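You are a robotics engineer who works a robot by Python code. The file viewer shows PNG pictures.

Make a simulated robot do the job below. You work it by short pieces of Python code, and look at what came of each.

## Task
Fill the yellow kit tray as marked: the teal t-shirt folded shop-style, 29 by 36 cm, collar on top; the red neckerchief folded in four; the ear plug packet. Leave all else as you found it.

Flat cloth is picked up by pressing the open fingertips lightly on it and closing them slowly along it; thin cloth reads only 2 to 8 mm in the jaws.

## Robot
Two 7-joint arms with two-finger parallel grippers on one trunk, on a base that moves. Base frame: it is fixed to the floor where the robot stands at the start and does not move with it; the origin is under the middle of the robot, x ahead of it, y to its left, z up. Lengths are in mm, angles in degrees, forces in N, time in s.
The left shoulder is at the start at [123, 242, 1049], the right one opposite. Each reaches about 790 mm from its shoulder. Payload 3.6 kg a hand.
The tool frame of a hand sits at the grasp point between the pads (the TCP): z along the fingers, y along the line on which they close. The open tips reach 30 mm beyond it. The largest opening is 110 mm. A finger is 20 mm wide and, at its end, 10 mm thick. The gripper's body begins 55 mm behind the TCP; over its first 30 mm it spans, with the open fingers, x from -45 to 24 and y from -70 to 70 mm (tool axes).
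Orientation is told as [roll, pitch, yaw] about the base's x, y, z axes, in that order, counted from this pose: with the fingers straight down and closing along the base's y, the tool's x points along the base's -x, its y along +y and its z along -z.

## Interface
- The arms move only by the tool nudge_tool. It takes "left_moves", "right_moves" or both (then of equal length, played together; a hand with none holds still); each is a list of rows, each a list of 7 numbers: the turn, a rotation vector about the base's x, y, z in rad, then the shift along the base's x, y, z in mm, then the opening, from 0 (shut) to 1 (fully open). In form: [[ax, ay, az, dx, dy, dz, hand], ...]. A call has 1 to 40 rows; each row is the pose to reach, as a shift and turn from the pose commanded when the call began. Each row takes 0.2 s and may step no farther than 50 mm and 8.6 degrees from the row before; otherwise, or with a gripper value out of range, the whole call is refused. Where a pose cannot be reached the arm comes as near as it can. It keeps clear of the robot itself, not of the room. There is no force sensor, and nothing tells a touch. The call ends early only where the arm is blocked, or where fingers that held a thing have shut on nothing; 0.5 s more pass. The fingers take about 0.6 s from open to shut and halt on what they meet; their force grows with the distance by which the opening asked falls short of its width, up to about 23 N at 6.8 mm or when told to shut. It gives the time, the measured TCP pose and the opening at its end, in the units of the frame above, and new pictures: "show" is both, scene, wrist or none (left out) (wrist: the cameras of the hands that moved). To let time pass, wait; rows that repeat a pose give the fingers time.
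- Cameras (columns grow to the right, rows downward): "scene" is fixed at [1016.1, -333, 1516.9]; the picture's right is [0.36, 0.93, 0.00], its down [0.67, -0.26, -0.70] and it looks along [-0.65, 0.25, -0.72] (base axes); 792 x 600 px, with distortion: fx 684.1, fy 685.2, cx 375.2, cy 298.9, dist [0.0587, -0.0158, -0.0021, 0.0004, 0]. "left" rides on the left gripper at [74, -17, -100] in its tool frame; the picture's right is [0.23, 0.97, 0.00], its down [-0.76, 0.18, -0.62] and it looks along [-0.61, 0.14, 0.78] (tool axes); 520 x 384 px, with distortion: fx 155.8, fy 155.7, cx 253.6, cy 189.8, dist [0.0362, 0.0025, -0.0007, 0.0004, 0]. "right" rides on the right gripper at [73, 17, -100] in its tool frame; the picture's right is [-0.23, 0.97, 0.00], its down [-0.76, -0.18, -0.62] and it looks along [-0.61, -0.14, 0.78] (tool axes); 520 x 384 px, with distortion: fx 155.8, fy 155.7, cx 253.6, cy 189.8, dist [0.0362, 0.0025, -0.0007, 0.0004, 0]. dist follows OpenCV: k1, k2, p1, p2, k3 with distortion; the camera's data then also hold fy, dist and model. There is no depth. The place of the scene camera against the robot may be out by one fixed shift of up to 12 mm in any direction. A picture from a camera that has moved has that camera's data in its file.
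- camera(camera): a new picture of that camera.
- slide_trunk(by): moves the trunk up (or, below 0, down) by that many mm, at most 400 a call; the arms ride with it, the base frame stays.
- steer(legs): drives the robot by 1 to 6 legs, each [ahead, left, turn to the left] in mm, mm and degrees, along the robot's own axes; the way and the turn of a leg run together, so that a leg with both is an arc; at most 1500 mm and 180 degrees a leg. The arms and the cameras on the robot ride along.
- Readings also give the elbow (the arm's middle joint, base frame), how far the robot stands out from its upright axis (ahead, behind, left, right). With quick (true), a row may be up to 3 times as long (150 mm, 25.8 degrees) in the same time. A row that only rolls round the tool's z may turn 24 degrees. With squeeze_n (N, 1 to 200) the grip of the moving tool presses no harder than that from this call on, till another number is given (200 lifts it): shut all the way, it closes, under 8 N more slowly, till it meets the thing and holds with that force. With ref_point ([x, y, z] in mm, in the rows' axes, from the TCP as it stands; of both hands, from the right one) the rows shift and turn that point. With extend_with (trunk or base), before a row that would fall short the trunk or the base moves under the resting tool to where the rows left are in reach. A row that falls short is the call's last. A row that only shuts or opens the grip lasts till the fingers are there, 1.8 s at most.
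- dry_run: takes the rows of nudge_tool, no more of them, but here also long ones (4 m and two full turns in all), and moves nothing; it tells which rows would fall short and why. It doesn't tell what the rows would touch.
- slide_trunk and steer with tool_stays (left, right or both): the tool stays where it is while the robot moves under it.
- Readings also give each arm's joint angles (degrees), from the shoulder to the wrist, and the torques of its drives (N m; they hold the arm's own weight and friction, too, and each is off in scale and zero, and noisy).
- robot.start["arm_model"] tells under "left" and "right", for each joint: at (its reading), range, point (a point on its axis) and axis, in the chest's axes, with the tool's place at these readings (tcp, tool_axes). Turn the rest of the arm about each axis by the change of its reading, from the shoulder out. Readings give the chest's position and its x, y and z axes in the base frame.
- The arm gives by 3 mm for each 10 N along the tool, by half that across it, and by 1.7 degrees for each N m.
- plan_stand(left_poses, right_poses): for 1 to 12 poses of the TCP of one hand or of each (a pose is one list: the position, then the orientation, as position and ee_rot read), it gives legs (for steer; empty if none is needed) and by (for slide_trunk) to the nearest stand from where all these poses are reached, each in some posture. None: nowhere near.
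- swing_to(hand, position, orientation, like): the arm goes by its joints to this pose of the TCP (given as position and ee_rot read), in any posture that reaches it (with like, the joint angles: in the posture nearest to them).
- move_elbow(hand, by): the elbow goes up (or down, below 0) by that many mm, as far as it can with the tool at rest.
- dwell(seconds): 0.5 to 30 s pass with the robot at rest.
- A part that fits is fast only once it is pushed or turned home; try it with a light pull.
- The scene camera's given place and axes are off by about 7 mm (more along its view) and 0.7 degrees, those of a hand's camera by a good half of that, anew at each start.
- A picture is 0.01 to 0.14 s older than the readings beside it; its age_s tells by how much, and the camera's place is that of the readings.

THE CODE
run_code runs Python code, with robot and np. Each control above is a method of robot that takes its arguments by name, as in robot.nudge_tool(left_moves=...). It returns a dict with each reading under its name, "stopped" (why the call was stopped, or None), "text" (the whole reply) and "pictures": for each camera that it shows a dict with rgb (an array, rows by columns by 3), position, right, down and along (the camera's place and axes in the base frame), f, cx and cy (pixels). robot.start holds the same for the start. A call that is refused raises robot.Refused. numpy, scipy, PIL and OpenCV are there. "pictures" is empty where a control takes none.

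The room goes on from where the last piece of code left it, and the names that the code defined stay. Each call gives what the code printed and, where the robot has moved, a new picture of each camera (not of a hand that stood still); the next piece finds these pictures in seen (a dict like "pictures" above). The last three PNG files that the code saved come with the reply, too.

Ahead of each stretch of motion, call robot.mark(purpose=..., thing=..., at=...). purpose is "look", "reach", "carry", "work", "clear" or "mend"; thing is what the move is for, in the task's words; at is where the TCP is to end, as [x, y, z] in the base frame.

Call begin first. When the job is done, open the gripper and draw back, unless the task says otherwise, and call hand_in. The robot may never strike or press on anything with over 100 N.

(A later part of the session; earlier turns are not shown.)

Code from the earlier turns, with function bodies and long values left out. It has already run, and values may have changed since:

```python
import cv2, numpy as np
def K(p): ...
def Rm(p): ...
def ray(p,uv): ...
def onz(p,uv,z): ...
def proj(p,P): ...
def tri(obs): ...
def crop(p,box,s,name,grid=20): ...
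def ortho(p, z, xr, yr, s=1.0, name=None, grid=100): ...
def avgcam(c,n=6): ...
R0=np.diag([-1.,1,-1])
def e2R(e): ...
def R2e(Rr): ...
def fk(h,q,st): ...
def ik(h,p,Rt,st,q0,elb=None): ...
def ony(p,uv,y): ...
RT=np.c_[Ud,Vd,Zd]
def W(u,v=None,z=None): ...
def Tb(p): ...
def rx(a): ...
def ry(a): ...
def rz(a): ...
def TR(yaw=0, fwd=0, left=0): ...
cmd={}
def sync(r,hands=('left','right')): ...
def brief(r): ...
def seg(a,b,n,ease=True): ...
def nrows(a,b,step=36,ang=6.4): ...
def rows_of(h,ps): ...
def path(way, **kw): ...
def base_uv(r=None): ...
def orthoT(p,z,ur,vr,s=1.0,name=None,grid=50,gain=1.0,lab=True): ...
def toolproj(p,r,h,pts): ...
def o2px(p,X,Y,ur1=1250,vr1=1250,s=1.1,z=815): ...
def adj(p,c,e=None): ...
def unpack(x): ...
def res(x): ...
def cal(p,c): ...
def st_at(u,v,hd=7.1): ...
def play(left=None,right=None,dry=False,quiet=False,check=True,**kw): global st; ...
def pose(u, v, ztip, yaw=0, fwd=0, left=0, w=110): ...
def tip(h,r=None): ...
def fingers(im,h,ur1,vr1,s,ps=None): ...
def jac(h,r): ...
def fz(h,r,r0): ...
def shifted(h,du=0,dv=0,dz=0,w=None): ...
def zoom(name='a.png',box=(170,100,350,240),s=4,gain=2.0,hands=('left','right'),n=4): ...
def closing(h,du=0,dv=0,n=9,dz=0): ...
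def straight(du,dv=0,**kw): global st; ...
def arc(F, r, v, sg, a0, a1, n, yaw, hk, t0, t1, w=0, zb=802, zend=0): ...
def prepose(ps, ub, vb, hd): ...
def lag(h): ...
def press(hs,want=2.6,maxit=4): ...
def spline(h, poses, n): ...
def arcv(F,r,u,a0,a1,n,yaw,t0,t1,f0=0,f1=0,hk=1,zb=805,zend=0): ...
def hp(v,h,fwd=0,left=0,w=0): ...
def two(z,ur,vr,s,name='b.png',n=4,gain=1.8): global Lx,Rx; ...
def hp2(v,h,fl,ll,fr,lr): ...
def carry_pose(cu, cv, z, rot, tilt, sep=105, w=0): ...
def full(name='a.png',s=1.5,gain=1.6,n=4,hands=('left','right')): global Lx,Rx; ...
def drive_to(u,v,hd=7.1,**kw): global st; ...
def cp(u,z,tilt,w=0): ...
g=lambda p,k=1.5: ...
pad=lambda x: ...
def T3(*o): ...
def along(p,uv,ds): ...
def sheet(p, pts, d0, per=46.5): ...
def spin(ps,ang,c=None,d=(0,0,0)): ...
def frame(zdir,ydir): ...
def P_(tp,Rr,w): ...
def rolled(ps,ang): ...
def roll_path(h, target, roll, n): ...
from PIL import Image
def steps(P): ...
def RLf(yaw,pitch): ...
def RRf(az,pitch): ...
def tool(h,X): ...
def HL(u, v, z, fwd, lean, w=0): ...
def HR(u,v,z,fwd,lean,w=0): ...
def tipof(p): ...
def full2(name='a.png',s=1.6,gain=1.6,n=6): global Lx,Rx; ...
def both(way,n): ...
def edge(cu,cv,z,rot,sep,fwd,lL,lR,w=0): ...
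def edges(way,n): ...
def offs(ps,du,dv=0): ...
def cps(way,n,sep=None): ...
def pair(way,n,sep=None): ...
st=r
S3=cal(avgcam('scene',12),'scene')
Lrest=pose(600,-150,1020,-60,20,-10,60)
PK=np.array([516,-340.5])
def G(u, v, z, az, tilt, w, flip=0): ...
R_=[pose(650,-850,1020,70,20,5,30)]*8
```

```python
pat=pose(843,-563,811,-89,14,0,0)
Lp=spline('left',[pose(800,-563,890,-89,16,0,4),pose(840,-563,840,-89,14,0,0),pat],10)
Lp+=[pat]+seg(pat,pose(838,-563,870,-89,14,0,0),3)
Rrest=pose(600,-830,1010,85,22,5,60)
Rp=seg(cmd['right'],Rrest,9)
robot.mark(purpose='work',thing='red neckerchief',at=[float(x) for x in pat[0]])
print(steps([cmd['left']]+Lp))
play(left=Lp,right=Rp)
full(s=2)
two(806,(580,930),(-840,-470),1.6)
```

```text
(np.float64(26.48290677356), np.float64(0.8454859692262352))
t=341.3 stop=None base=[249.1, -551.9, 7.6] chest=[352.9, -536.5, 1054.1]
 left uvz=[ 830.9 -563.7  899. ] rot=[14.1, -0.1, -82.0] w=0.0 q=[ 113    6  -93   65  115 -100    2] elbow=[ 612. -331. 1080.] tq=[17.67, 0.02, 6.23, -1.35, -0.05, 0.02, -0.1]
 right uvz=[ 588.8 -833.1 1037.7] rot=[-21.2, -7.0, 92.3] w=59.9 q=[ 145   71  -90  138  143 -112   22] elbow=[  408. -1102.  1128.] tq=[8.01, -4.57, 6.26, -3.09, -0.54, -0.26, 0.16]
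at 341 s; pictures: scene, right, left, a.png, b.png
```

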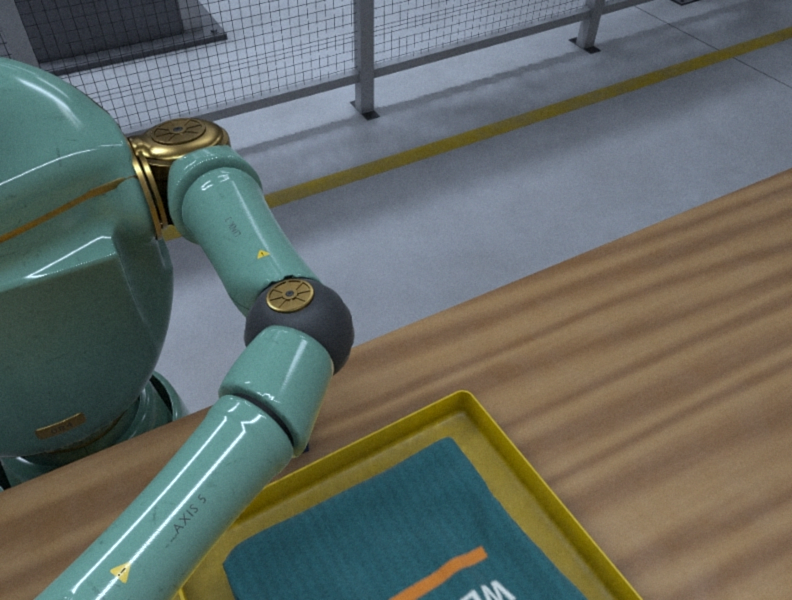

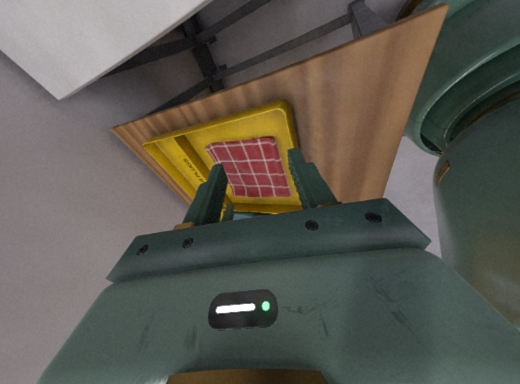

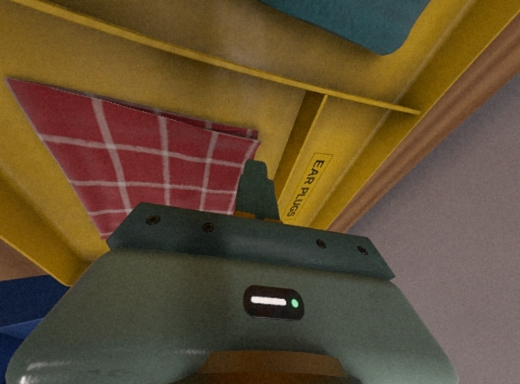

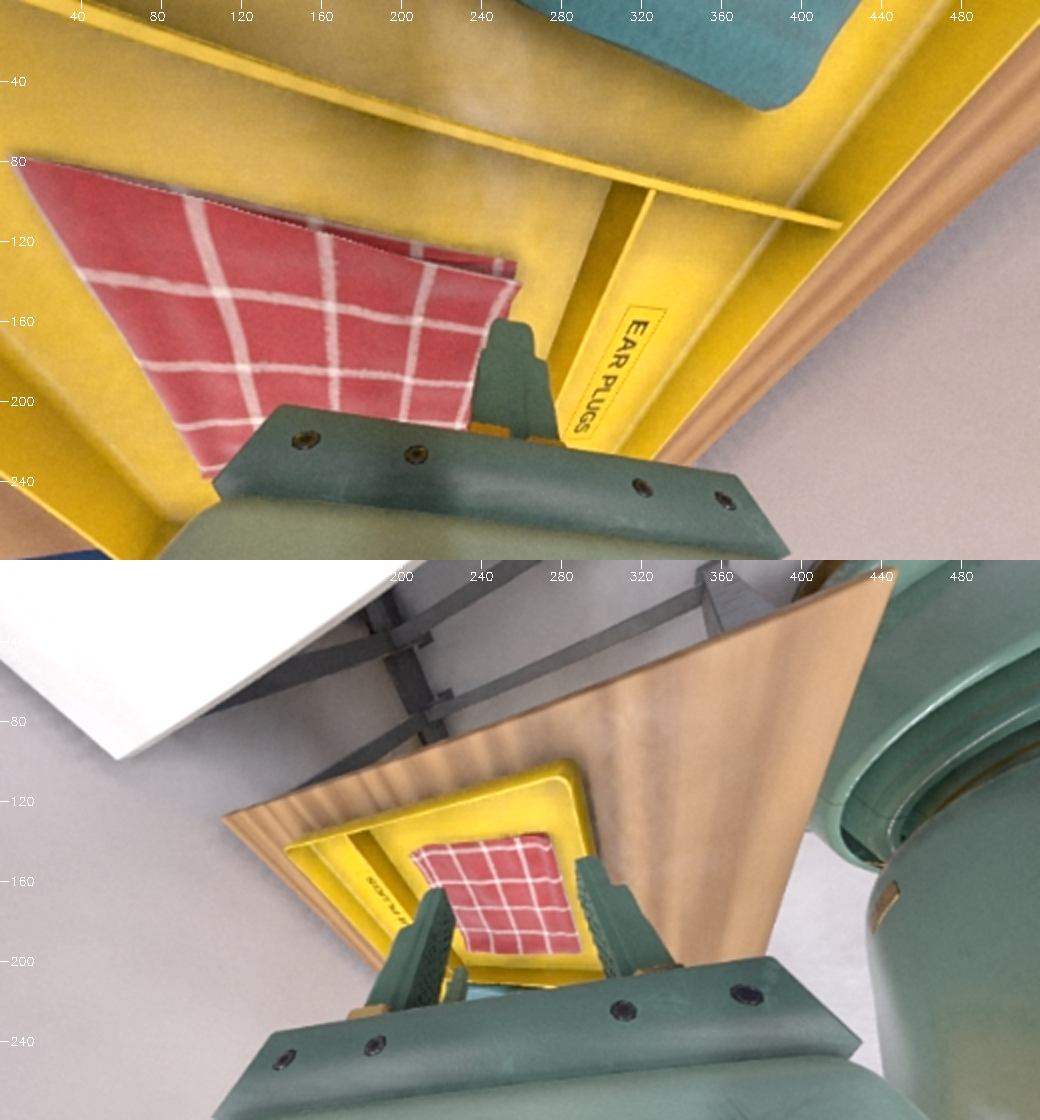

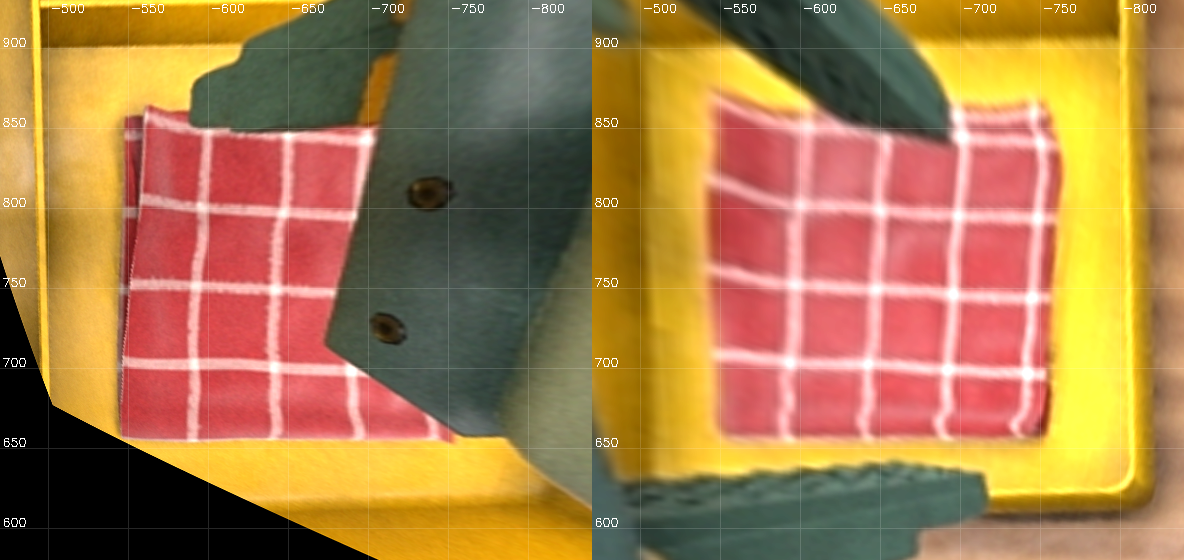

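```python
a0=-93.3; TL=33
dirv=np.array([np.cos(np.radians(a0)),np.sin(np.radians(a0))])
gp=PK+7*dirv
pre=G(*(gp-28*dirv),856,a0,TL,96)
grasp=G(*gp,810,a0,TL,96)
Lp=spline('left',[pose(720,-470,925,-90,8,-14,45),G(570,-335,905,a0,TL-2,90),pre],15)
print(steps([cmd['left']]+Lp))
play(left=Lp+[grasp],dry=True)
robot.mark(purpose='reach',thing='ear plug packet',at=[float(x) for x in grasp[0]])
play(left=Lp)
Lx=cal(avgcam('left',8),'left')
orthoT(Lx,830,(440,620),(-420,-260),5,'b.png',grid=10,gain=1.6)
```

```text
(np.float64(38.183372816288994), np.float64(3.3687931991044393))
every row is in reach
t=345.2 stop=None base=[249.1, -551.9, 7.6] chest=[352.8, -536.4, 1054.0]
 left uvz=[ 517.9 -304.7  881.8] rot=[-0.2, -33.1, -86.1] w=96.9 q=[ 99  96 -84 140 138 -80 -32] elbow=[ 298.  -21. 1052.] tq=[4.84, 1.09, 5.36, -0.66, 0.44, 0.47, -0.09]
 right uvz=[ 588.7 -832.8 1037.9] rot=[-21.2, -6.9, 92.3] w=59.9 q=[ 145   71  -90  138  143 -112   22] elbow=[  408. -1102.  1128.] tq=[7.6, -4.7, 6.58, -3.16, -0.59, -0.22, 0.15]
at 345 s; pictures: scene, left, b.png
```

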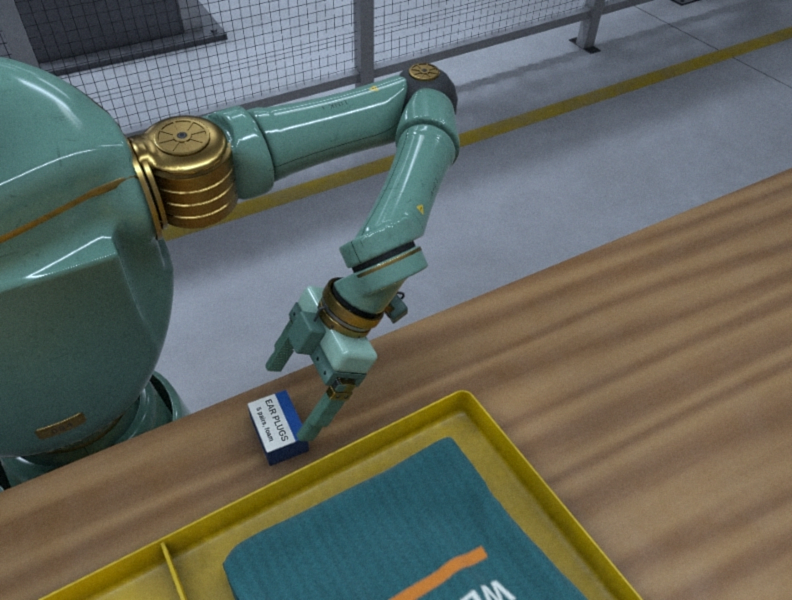

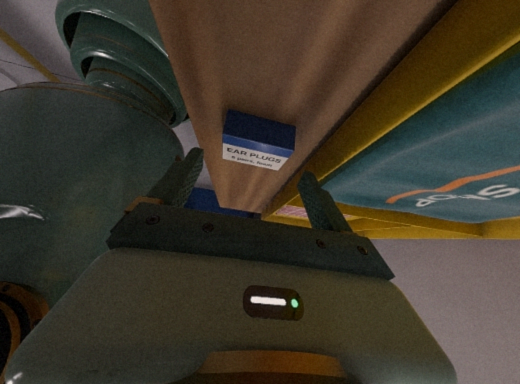

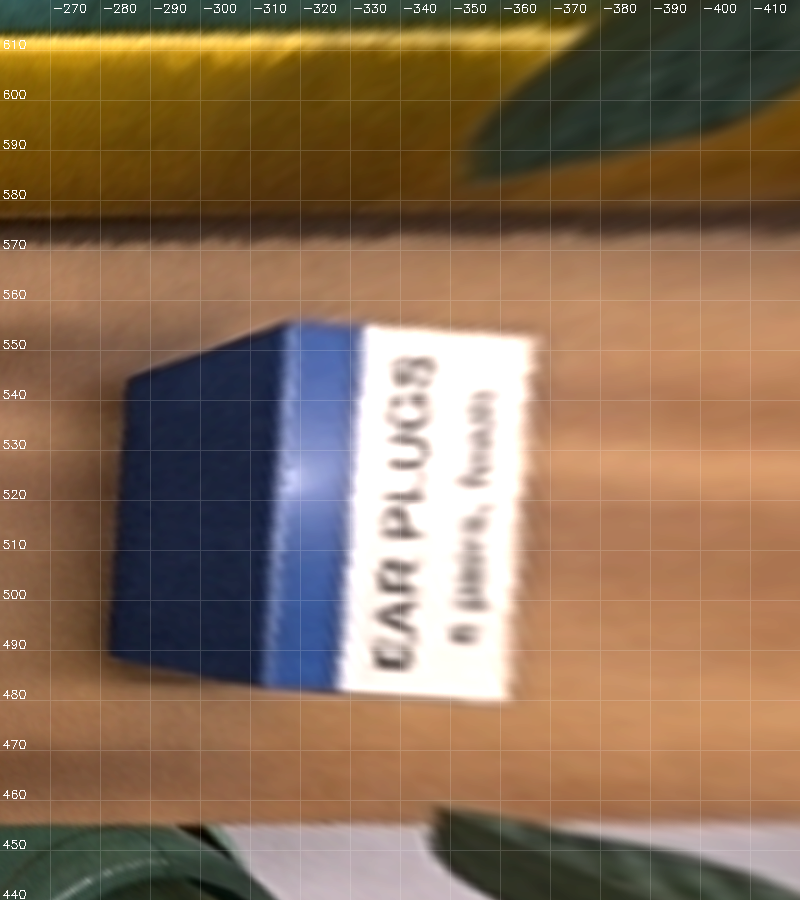

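```python
a0=-93.7; gp=np.array([517.8,-340])+7*dirv
grasp=G(*gp,810.5,a0,TL,90)
play(left=seg(cmd['left'],grasp,4),quiet=True)
r=play(left=[(grasp[0],grasp[1],0)],squeeze_n=5,check=False)
print(st['left_width'])
up=G(*gp,880,a0,TL,0)
robot.mark(purpose='carry',thing='ear plug packet',at=[float(x) for x in G(980,-650,814,1,TL,0)[0]])
play(left=seg(cmd['left'],up,4))
Lx=cal(avgcam('left',8),'left')
crop(g(Lx,2.0),(160,100,360,230),5,'b.png',20)
```

```text
t=348.0 stop=None base=[249.1, -551.9, 7.6] chest=[352.8, -536.4, 1054.0]
 left uvz=[ 518.3 -331.3  836.4] rot=[0.1, -33.0, -86.8] w=74.2 q=[ 92  90 -89 142 124 -69 -32] elbow=[ 327.  -22. 1042.] tq=[5.13, 2.05, 5.09, 0.73, 0.39, 0.49, -0.03]
 right uvz=[ 588.8 -832.9 1037.8] rot=[-21.2, -6.9, 92.3] w=59.9 q=[ 145   71  -90  138  143 -112   22] elbow=[  408. -1102.  1128.] tq=[7.64, -4.8, 6.4, -3.07, -0.58, -0.24, 0.14]
74.2
t=349.4 stop=None base=[249.1, -551.9, 7.6] chest=[352.8, -536.3, 1054.0]
 left uvz=[ 518.5 -331.1  905.2] rot=[0.2, -33.0, -86.8] w=74.2 q=[100  91 -78 143 140 -81 -23] elbow=[ 322.  -21. 1051.] tq=[4.57, 0.86, 4.96, -0.81, 0.35, 0.59, -0.09]
 right uvz=[ 588.8 -832.9 1037.8] rot=[-21.2, -6.9, 92.3] w=59.9 q=[ 145   71  -90  138  143 -112   22] elbow=[  408. -1102.  1128.] tq=[7.93, -4.53, 6.23, -3.18, -0.57, -0.24, 0.14]
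at 349 s; pictures: scene, left, b.png
```

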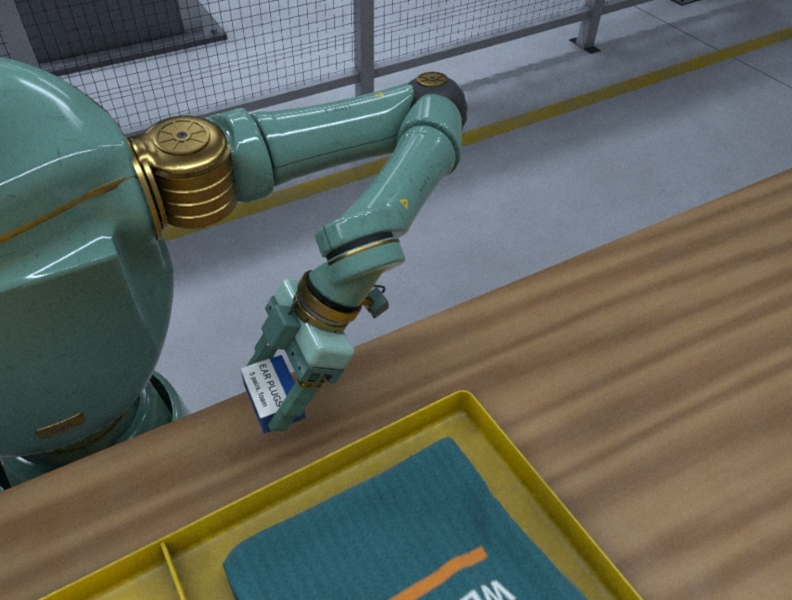

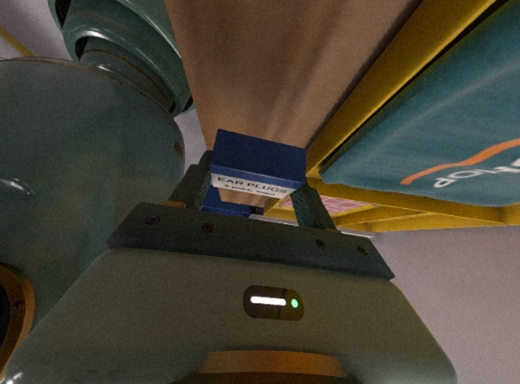

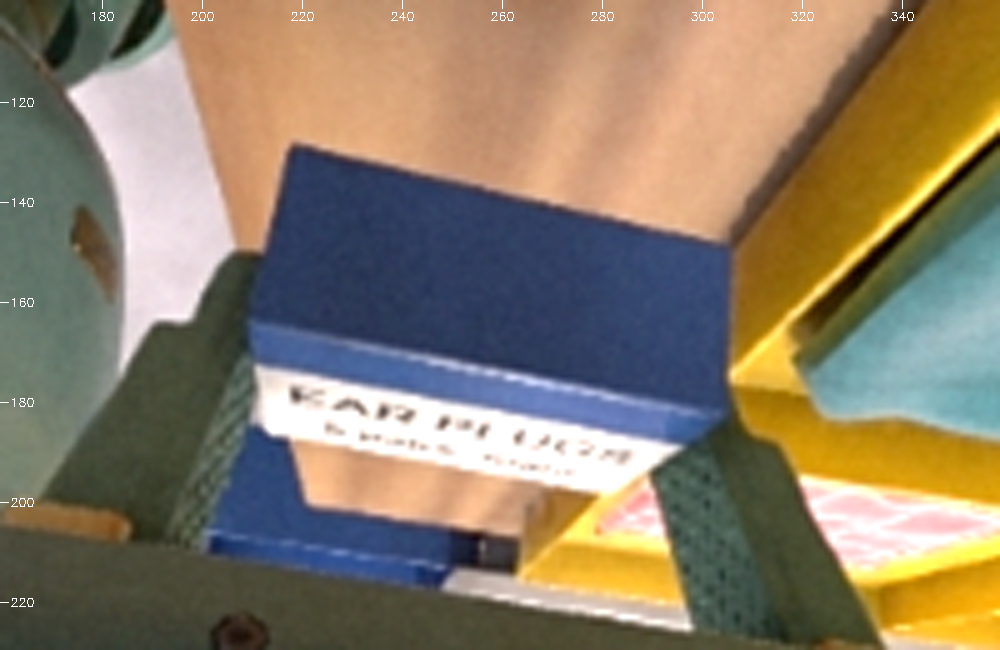

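```python
Rx=cal(avgcam('right',8),'right')
crop(g(Rx,1.8),(280,0,520,200),4.5,'a.png',20)
th=np.linspace(0,2*np.pi,73)
im=np.ascontiguousarray(g(Rx,1.8)).copy(); im=cv2.resize(im,None,fx=2.5,fy=2.5)
for rad,col in((300,(255,0,0)),(380,(0,0,255))):
    pts_=proj(Rx,np.array([W(179+rad*np.cos(t),-578.5+rad*np.sin(t),50) for t in th]))
    for p in pts_:
        if p[0]>-500: cv2.circle(im,(int(p[0]*2.5),int(p[1]*2.5)),2,col,-1)
Image.fromarray(im[:520]).save('b.png')
for uv in((352,5),(360,2),(385,22),(355,38)): print(uv,Tb(onz(Rx,uv,0)))
```

```text
(352, 5) [ 498.8 -848.6    0. ]
(360, 2) [ 471.6 -845.4    0. ]
(385, 22) [ 375.9 -751.3    0. ]
(355, 38) [ 477.  -740.9    0. ]
at 349 s; pictures: a.png, b.png
```

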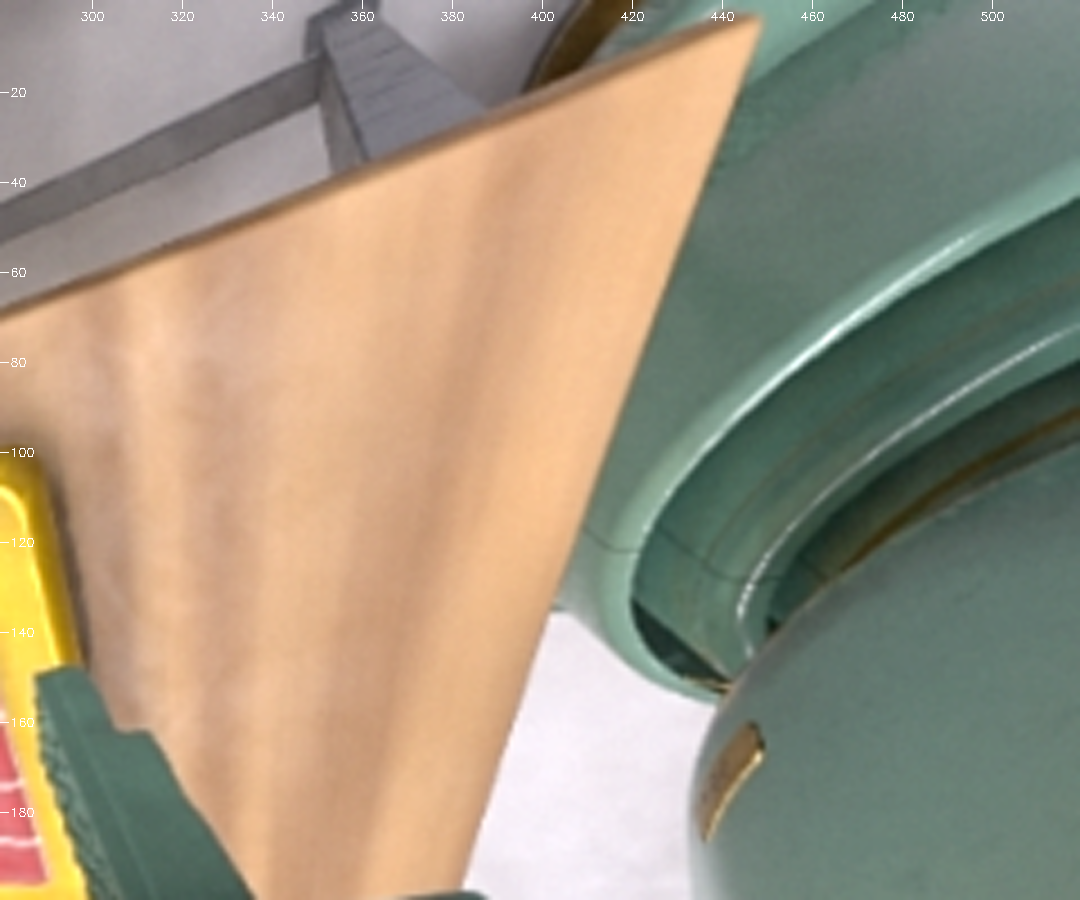

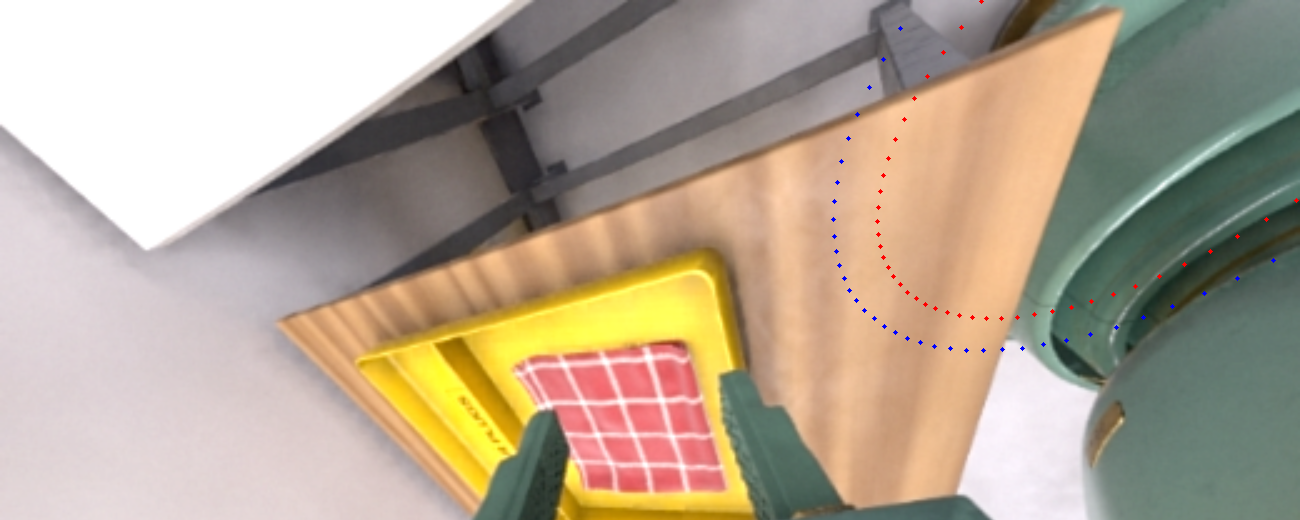

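```python
r=robot.steer(legs=[[0,0,-18]]); st=r; sync(r); brief(r); print(base_uv(),tip('left'))
tgt=(981,-652)
Lp=spline('left',[G(720,-545,900,-65,TL,0),G(880,-620,895,-22,TL,0),G(972,-650,870,1,TL,0)],21)
print(steps([cmd['left']]+Lp))
play(left=Lp+[G(*tgt,814,1,TL,0)],dry=True)
q=np.array(st['left_joint angles'],float)
for p in Lp: q,e,el=ik('left',p[0],p[1],st,q)
print(q.round(),Tb(el).round())
play(left=Lp)
Lx=cal(avgcam('left',8),'left')
orthoT(Lx,845,(860,1080),(-850,-460),2.4,'b.png',grid=50,gain=1.5)
```

```text
t=350.9 stop=None base=[249.3, -551.4, -10.5] chest=[352.1, -568.4, 1053.8]
 left uvz=[ 577.1 -446.   905.6] rot=[0.2, -33.0, -104.6] w=74.2 q=[100  91 -78 143 140 -81 -23] elbow=[ 484.  -92. 1051.] tq=[5.36, 1.66, 5.43, -0.57, 0.42, 0.59, -0.12]
 right uvz=[ 491.2 -945.6 1037.5] rot=[-21.2, -6.9, 74.6] w=59.9 q=[ 145   71  -90  138  143 -112   22] elbow=[  237. -1147.  1128.] tq=[8.02, -4.97, 6.06, -3.34, -0.51, -0.34, 0.19]
(array([ 179.2, -578. ]), -10.5) [ 571.1 -461.3  880.4]
(np.float64(25.88549755484118), np.float64(6.43136032512761))
every row is in reach
[108.  16. -91.  58.  88. -89.  90.] [ 680. -420. 1053.]
t=355.5 stop=None base=[249.4, -551.5, -10.5] chest=[352.4, -569.1, 1053.7]
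 left uvz=[ 954.9 -650.5  895. ] rot=[0.1, -32.7, 8.0] w=74.2 q=[107  16 -89  58  87 -90  90] elbow=[ 680. -419. 1050.] tq=[18.89, 0.51, 5.39, -0.07, -0.44, 0.17, -0.06]
 right uvz=[ 491.2 -946.1 1037.8] rot=[-21.2, -6.9, 74.6] w=59.9 q=[ 145   71  -90  138  143 -112   22] elbow=[  237. -1147.  1128.] tq=[7.05, -4.1, 6.29, -3.16, -0.61, -0.15, 0.09]
at 355 s; pictures: scene, right, left, b.png
```

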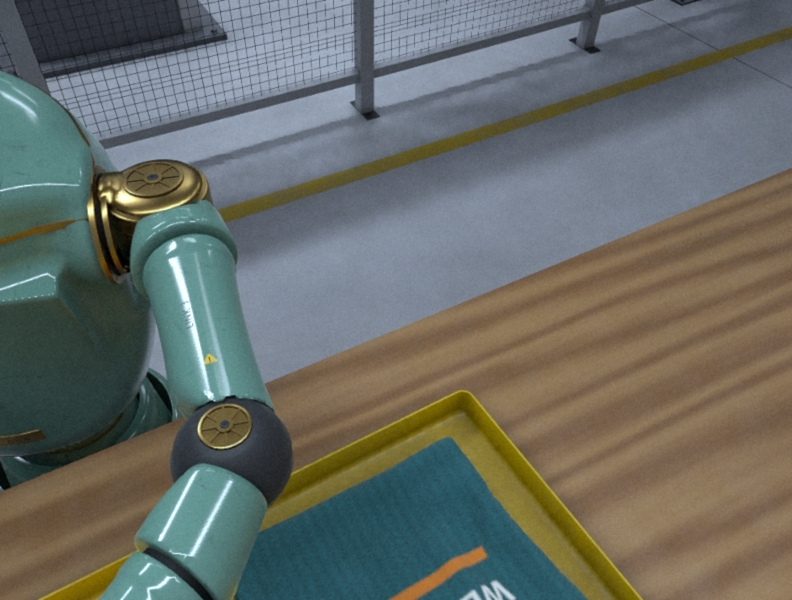

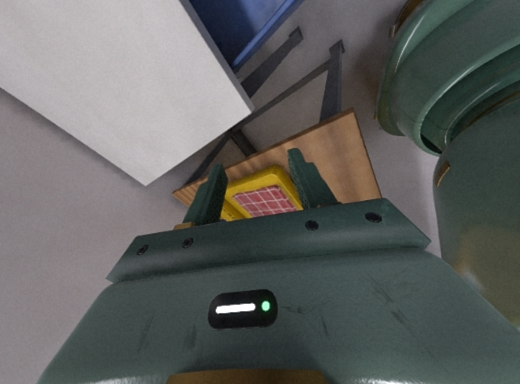

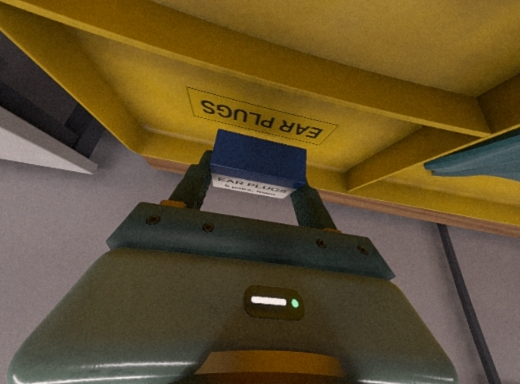

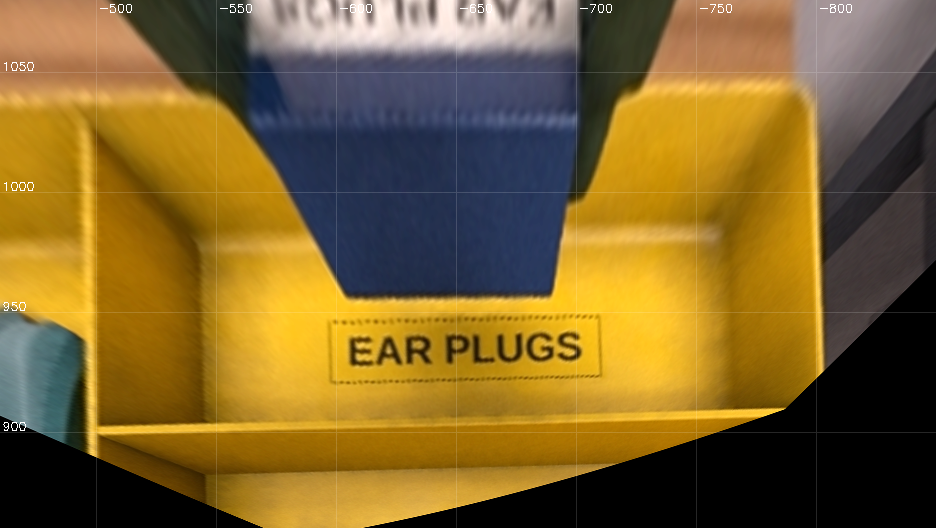

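```python
a=G(977,-651,822,1.2,TL,0); b=G(977,-651,813.5,1.2,TL,0)
play(left=seg(cmd['left'],a,4)+seg(a,b,2))
print(lag('left'),tip('left'))
Lx=cal(avgcam('left',8),'left')
crop(g(Lx,2.0),(160,90,360,230),5,'b.png',20)
```

```text
t=357.2 stop=None base=[249.4, -551.5, -10.5] chest=[351.6, -569.1, 1055.0]
 left uvz=[ 960.2 -652.1  839.6] rot=[0.1, -33.1, 8.0] w=74.2 q=[102  14 -92  54  82 -82  89] elbow=[ 677. -427. 1025.] tq=[18.17, 0.37, 4.7, -0.42, -0.19, 0.02, 0.04]
 right uvz=[ 491.1 -946.2 1037.7] rot=[-21.2, -7.0, 74.6] w=59.9 q=[ 145   71  -90  138  143 -112   22] elbow=[  236. -1147.  1128.] tq=[6.99, -4.79, 6.35, -3.1, -0.61, -0.2, 0.14]
0.939882961637295 [ 976.5 -651.8  814.5]
at 357 s; pictures: scene, left, b.png
```

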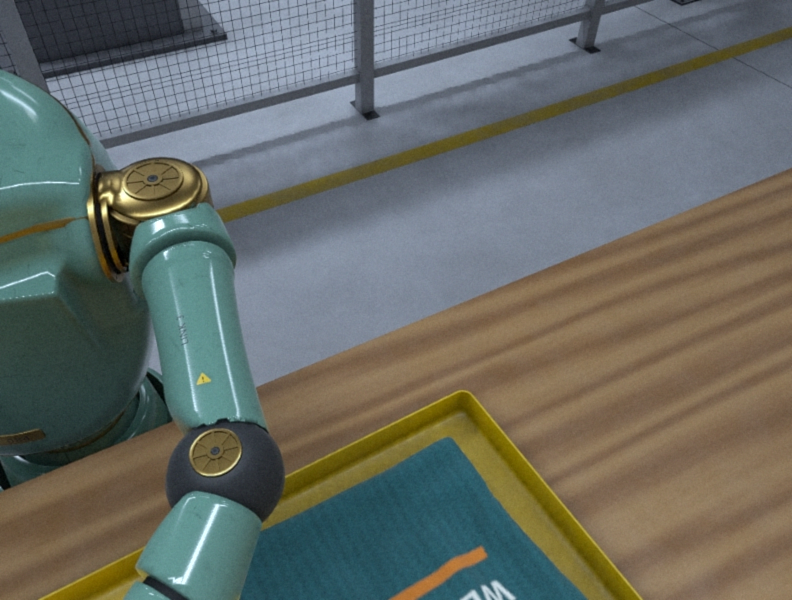

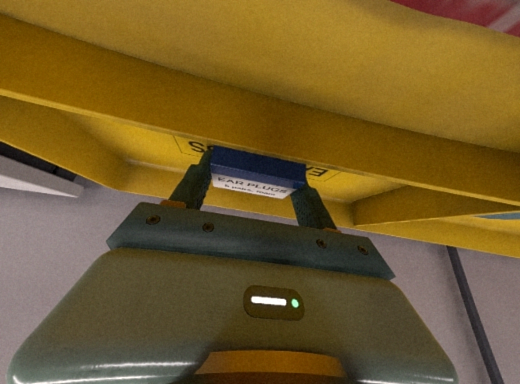

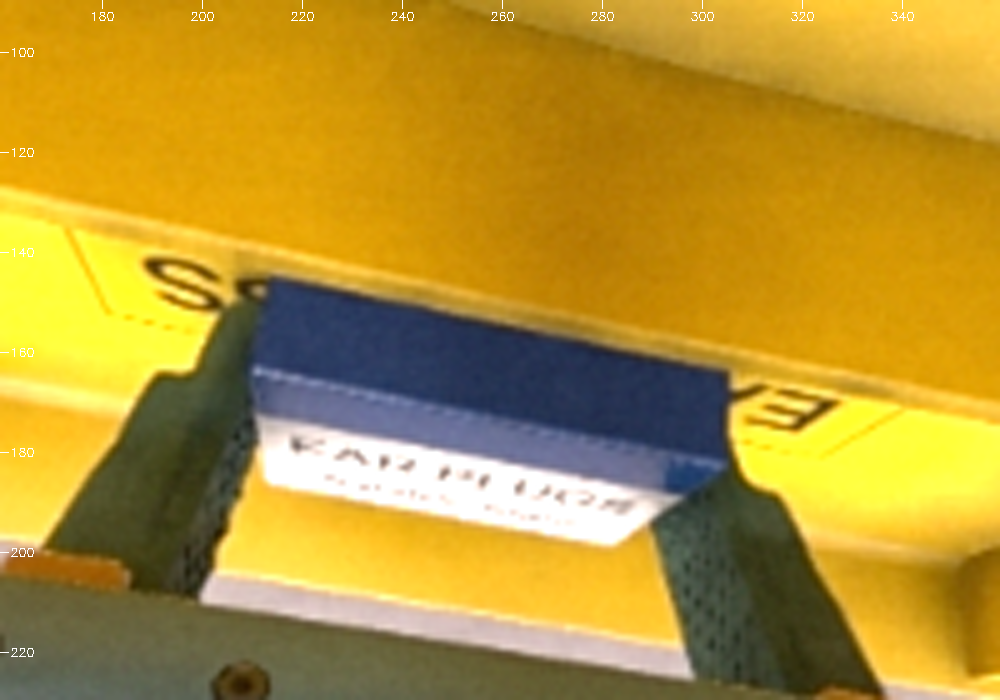

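```python
o=G(977,-651,814,1.2,TL,105)
end=G(640,-470,1060,-45,28,110)
robot.mark(purpose='clear',thing='ear plug packet',at=[float(x) for x in end[0]])
sv=dict(cmd); cmd['left']=o
Lp=spline('left',[G(968,-651,870,1.2,TL,110),G(890,-610,985,-15,22,110)],9)
cmd.update(sv)
play(left=[o,o]+Lp,squeeze_n=200)
La=cal(avgcam('left',10),'left')
orthoT(La,810,(570,1080),(-850,-80),1.5,'a.png',grid=50,gain=1.6)
play(left=seg(cmd['left'],end,10))
Lx=cal(avgcam('left',10),'left'); Sx=cal(avgcam('scene',8),'scene')
orthoT(Lx,810,(570,1080),(-850,-80),1.5,'b.png',grid=50,gain=1.6)
orthoT(Sx,812,(570,1080),(-560,-80),1.6,'c.png',grid=50,gain=1.5)
```

```text
t=360.1 stop=None base=[249.4, -551.5, -10.5] chest=[352.0, -569.0, 1053.9]
 left uvz=[ 878.4 -607.7 1012.4] rot=[0.1, -22.0, -7.9] w=108.3 q=[ 120   29  -84   77  116 -110   85] elbow=[ 672. -346. 1114.] tq=[17.06, -0.72, 6.55, -1.17, -0.14, 0.09, -0.09]
 right uvz=[ 491.1 -946.2 1037.6] rot=[-21.2, -7.0, 74.6] w=59.9 q=[ 145   71  -90  138  143 -112   22] elbow=[  237. -1147.  1127.] tq=[7.99, -5.15, 6.2, -3.17, -0.56, -0.27, 0.17]
t=362.5 stop=None base=[249.4, -551.5, -10.5] chest=[351.9, -568.9, 1054.0]
 left uvz=[ 629.4 -460.1 1086.8] rot=[0.1, -28.0, -37.9] w=108.3 q=[ 137   71  -71  135  151 -115   80] elbow=[ 555. -141. 1121.] tq=[6.65, -3.9, 3.88, -4.11, -0.11, 0.08, -0.03]
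 right uvz=[ 491.  -946.  1037.7] rot=[-21.2, -7.0, 74.6] w=59.9 q=[ 145   71  -90  138  143 -112   22] elbow=[  237. -1147.  1128.] tq=[8.14, -4.92, 6.32, -3.17, -0.58, -0.25, 0.2]
at 362 s; pictures: scene, left, a.png, b.png, c.png
```

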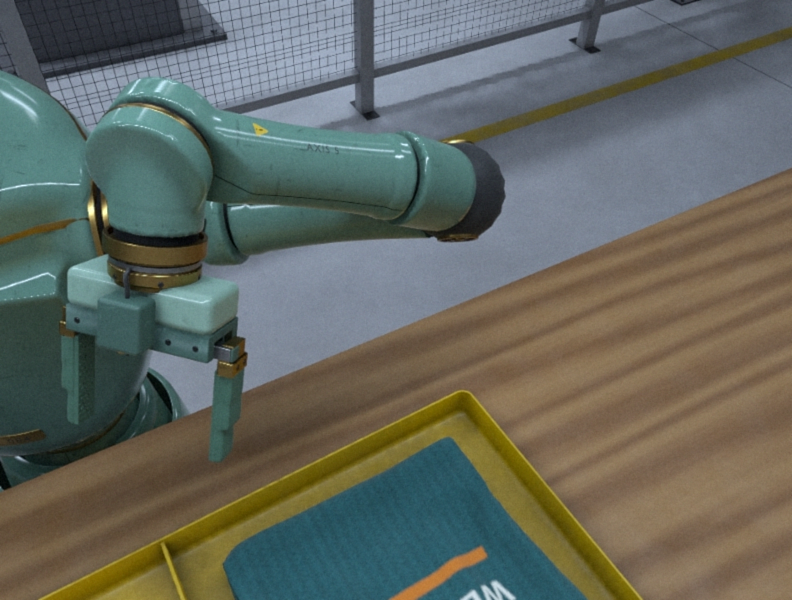

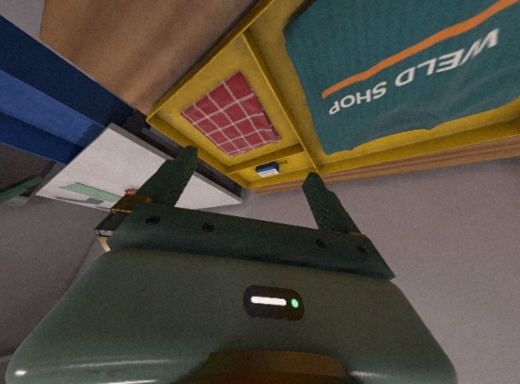

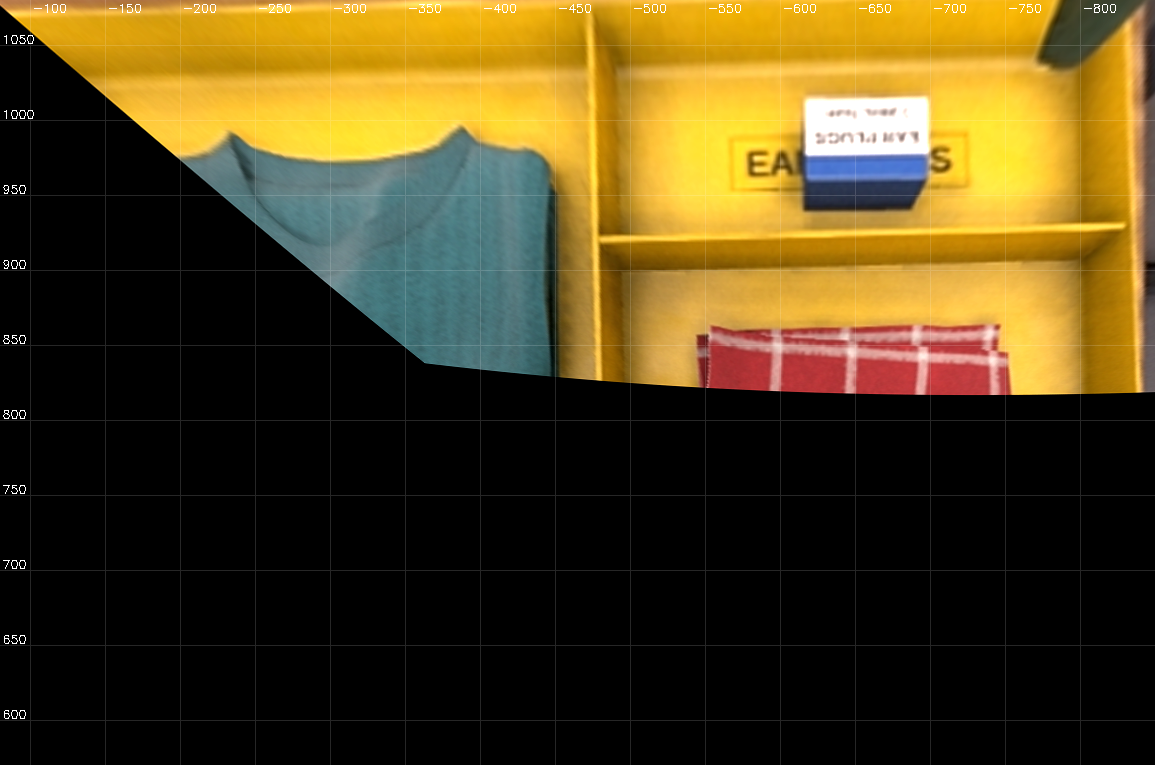

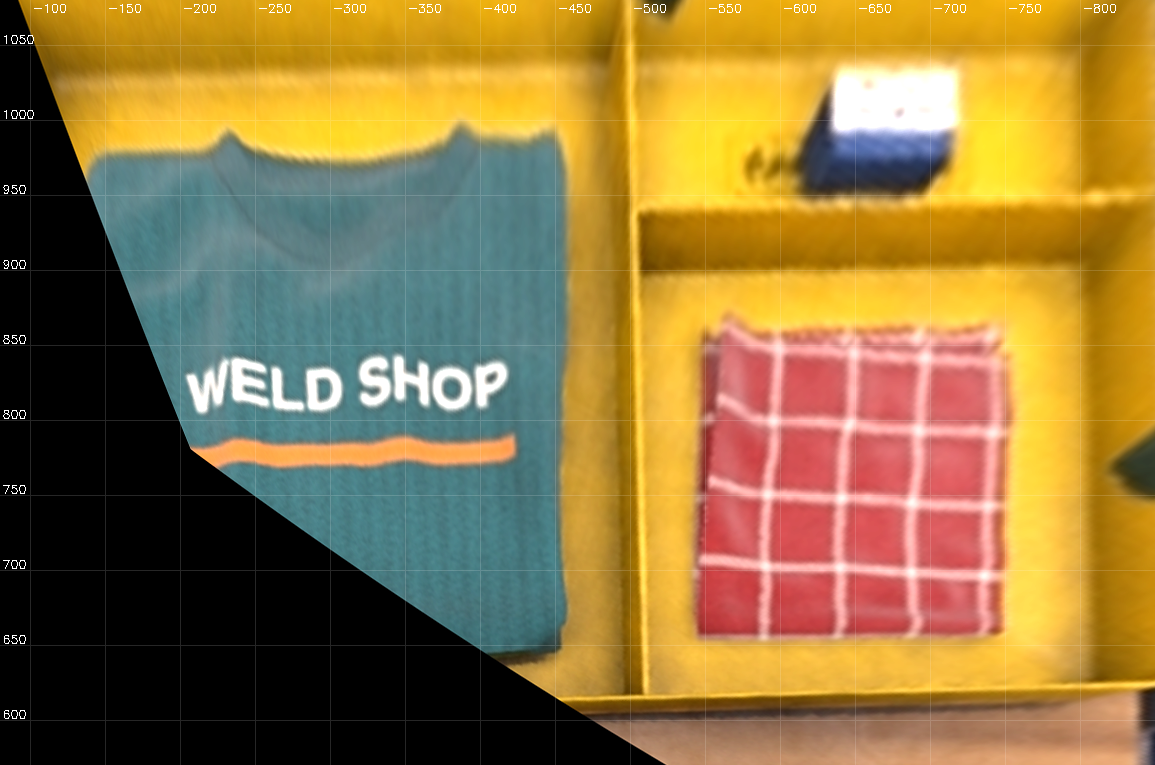

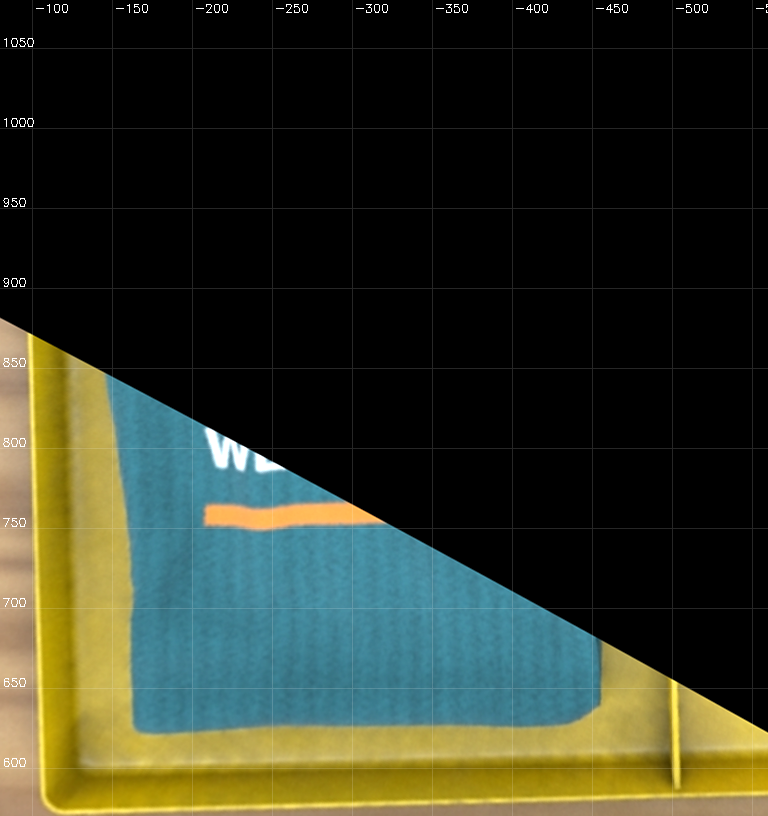

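Request:
hand_in()

```text
Handed in.
```

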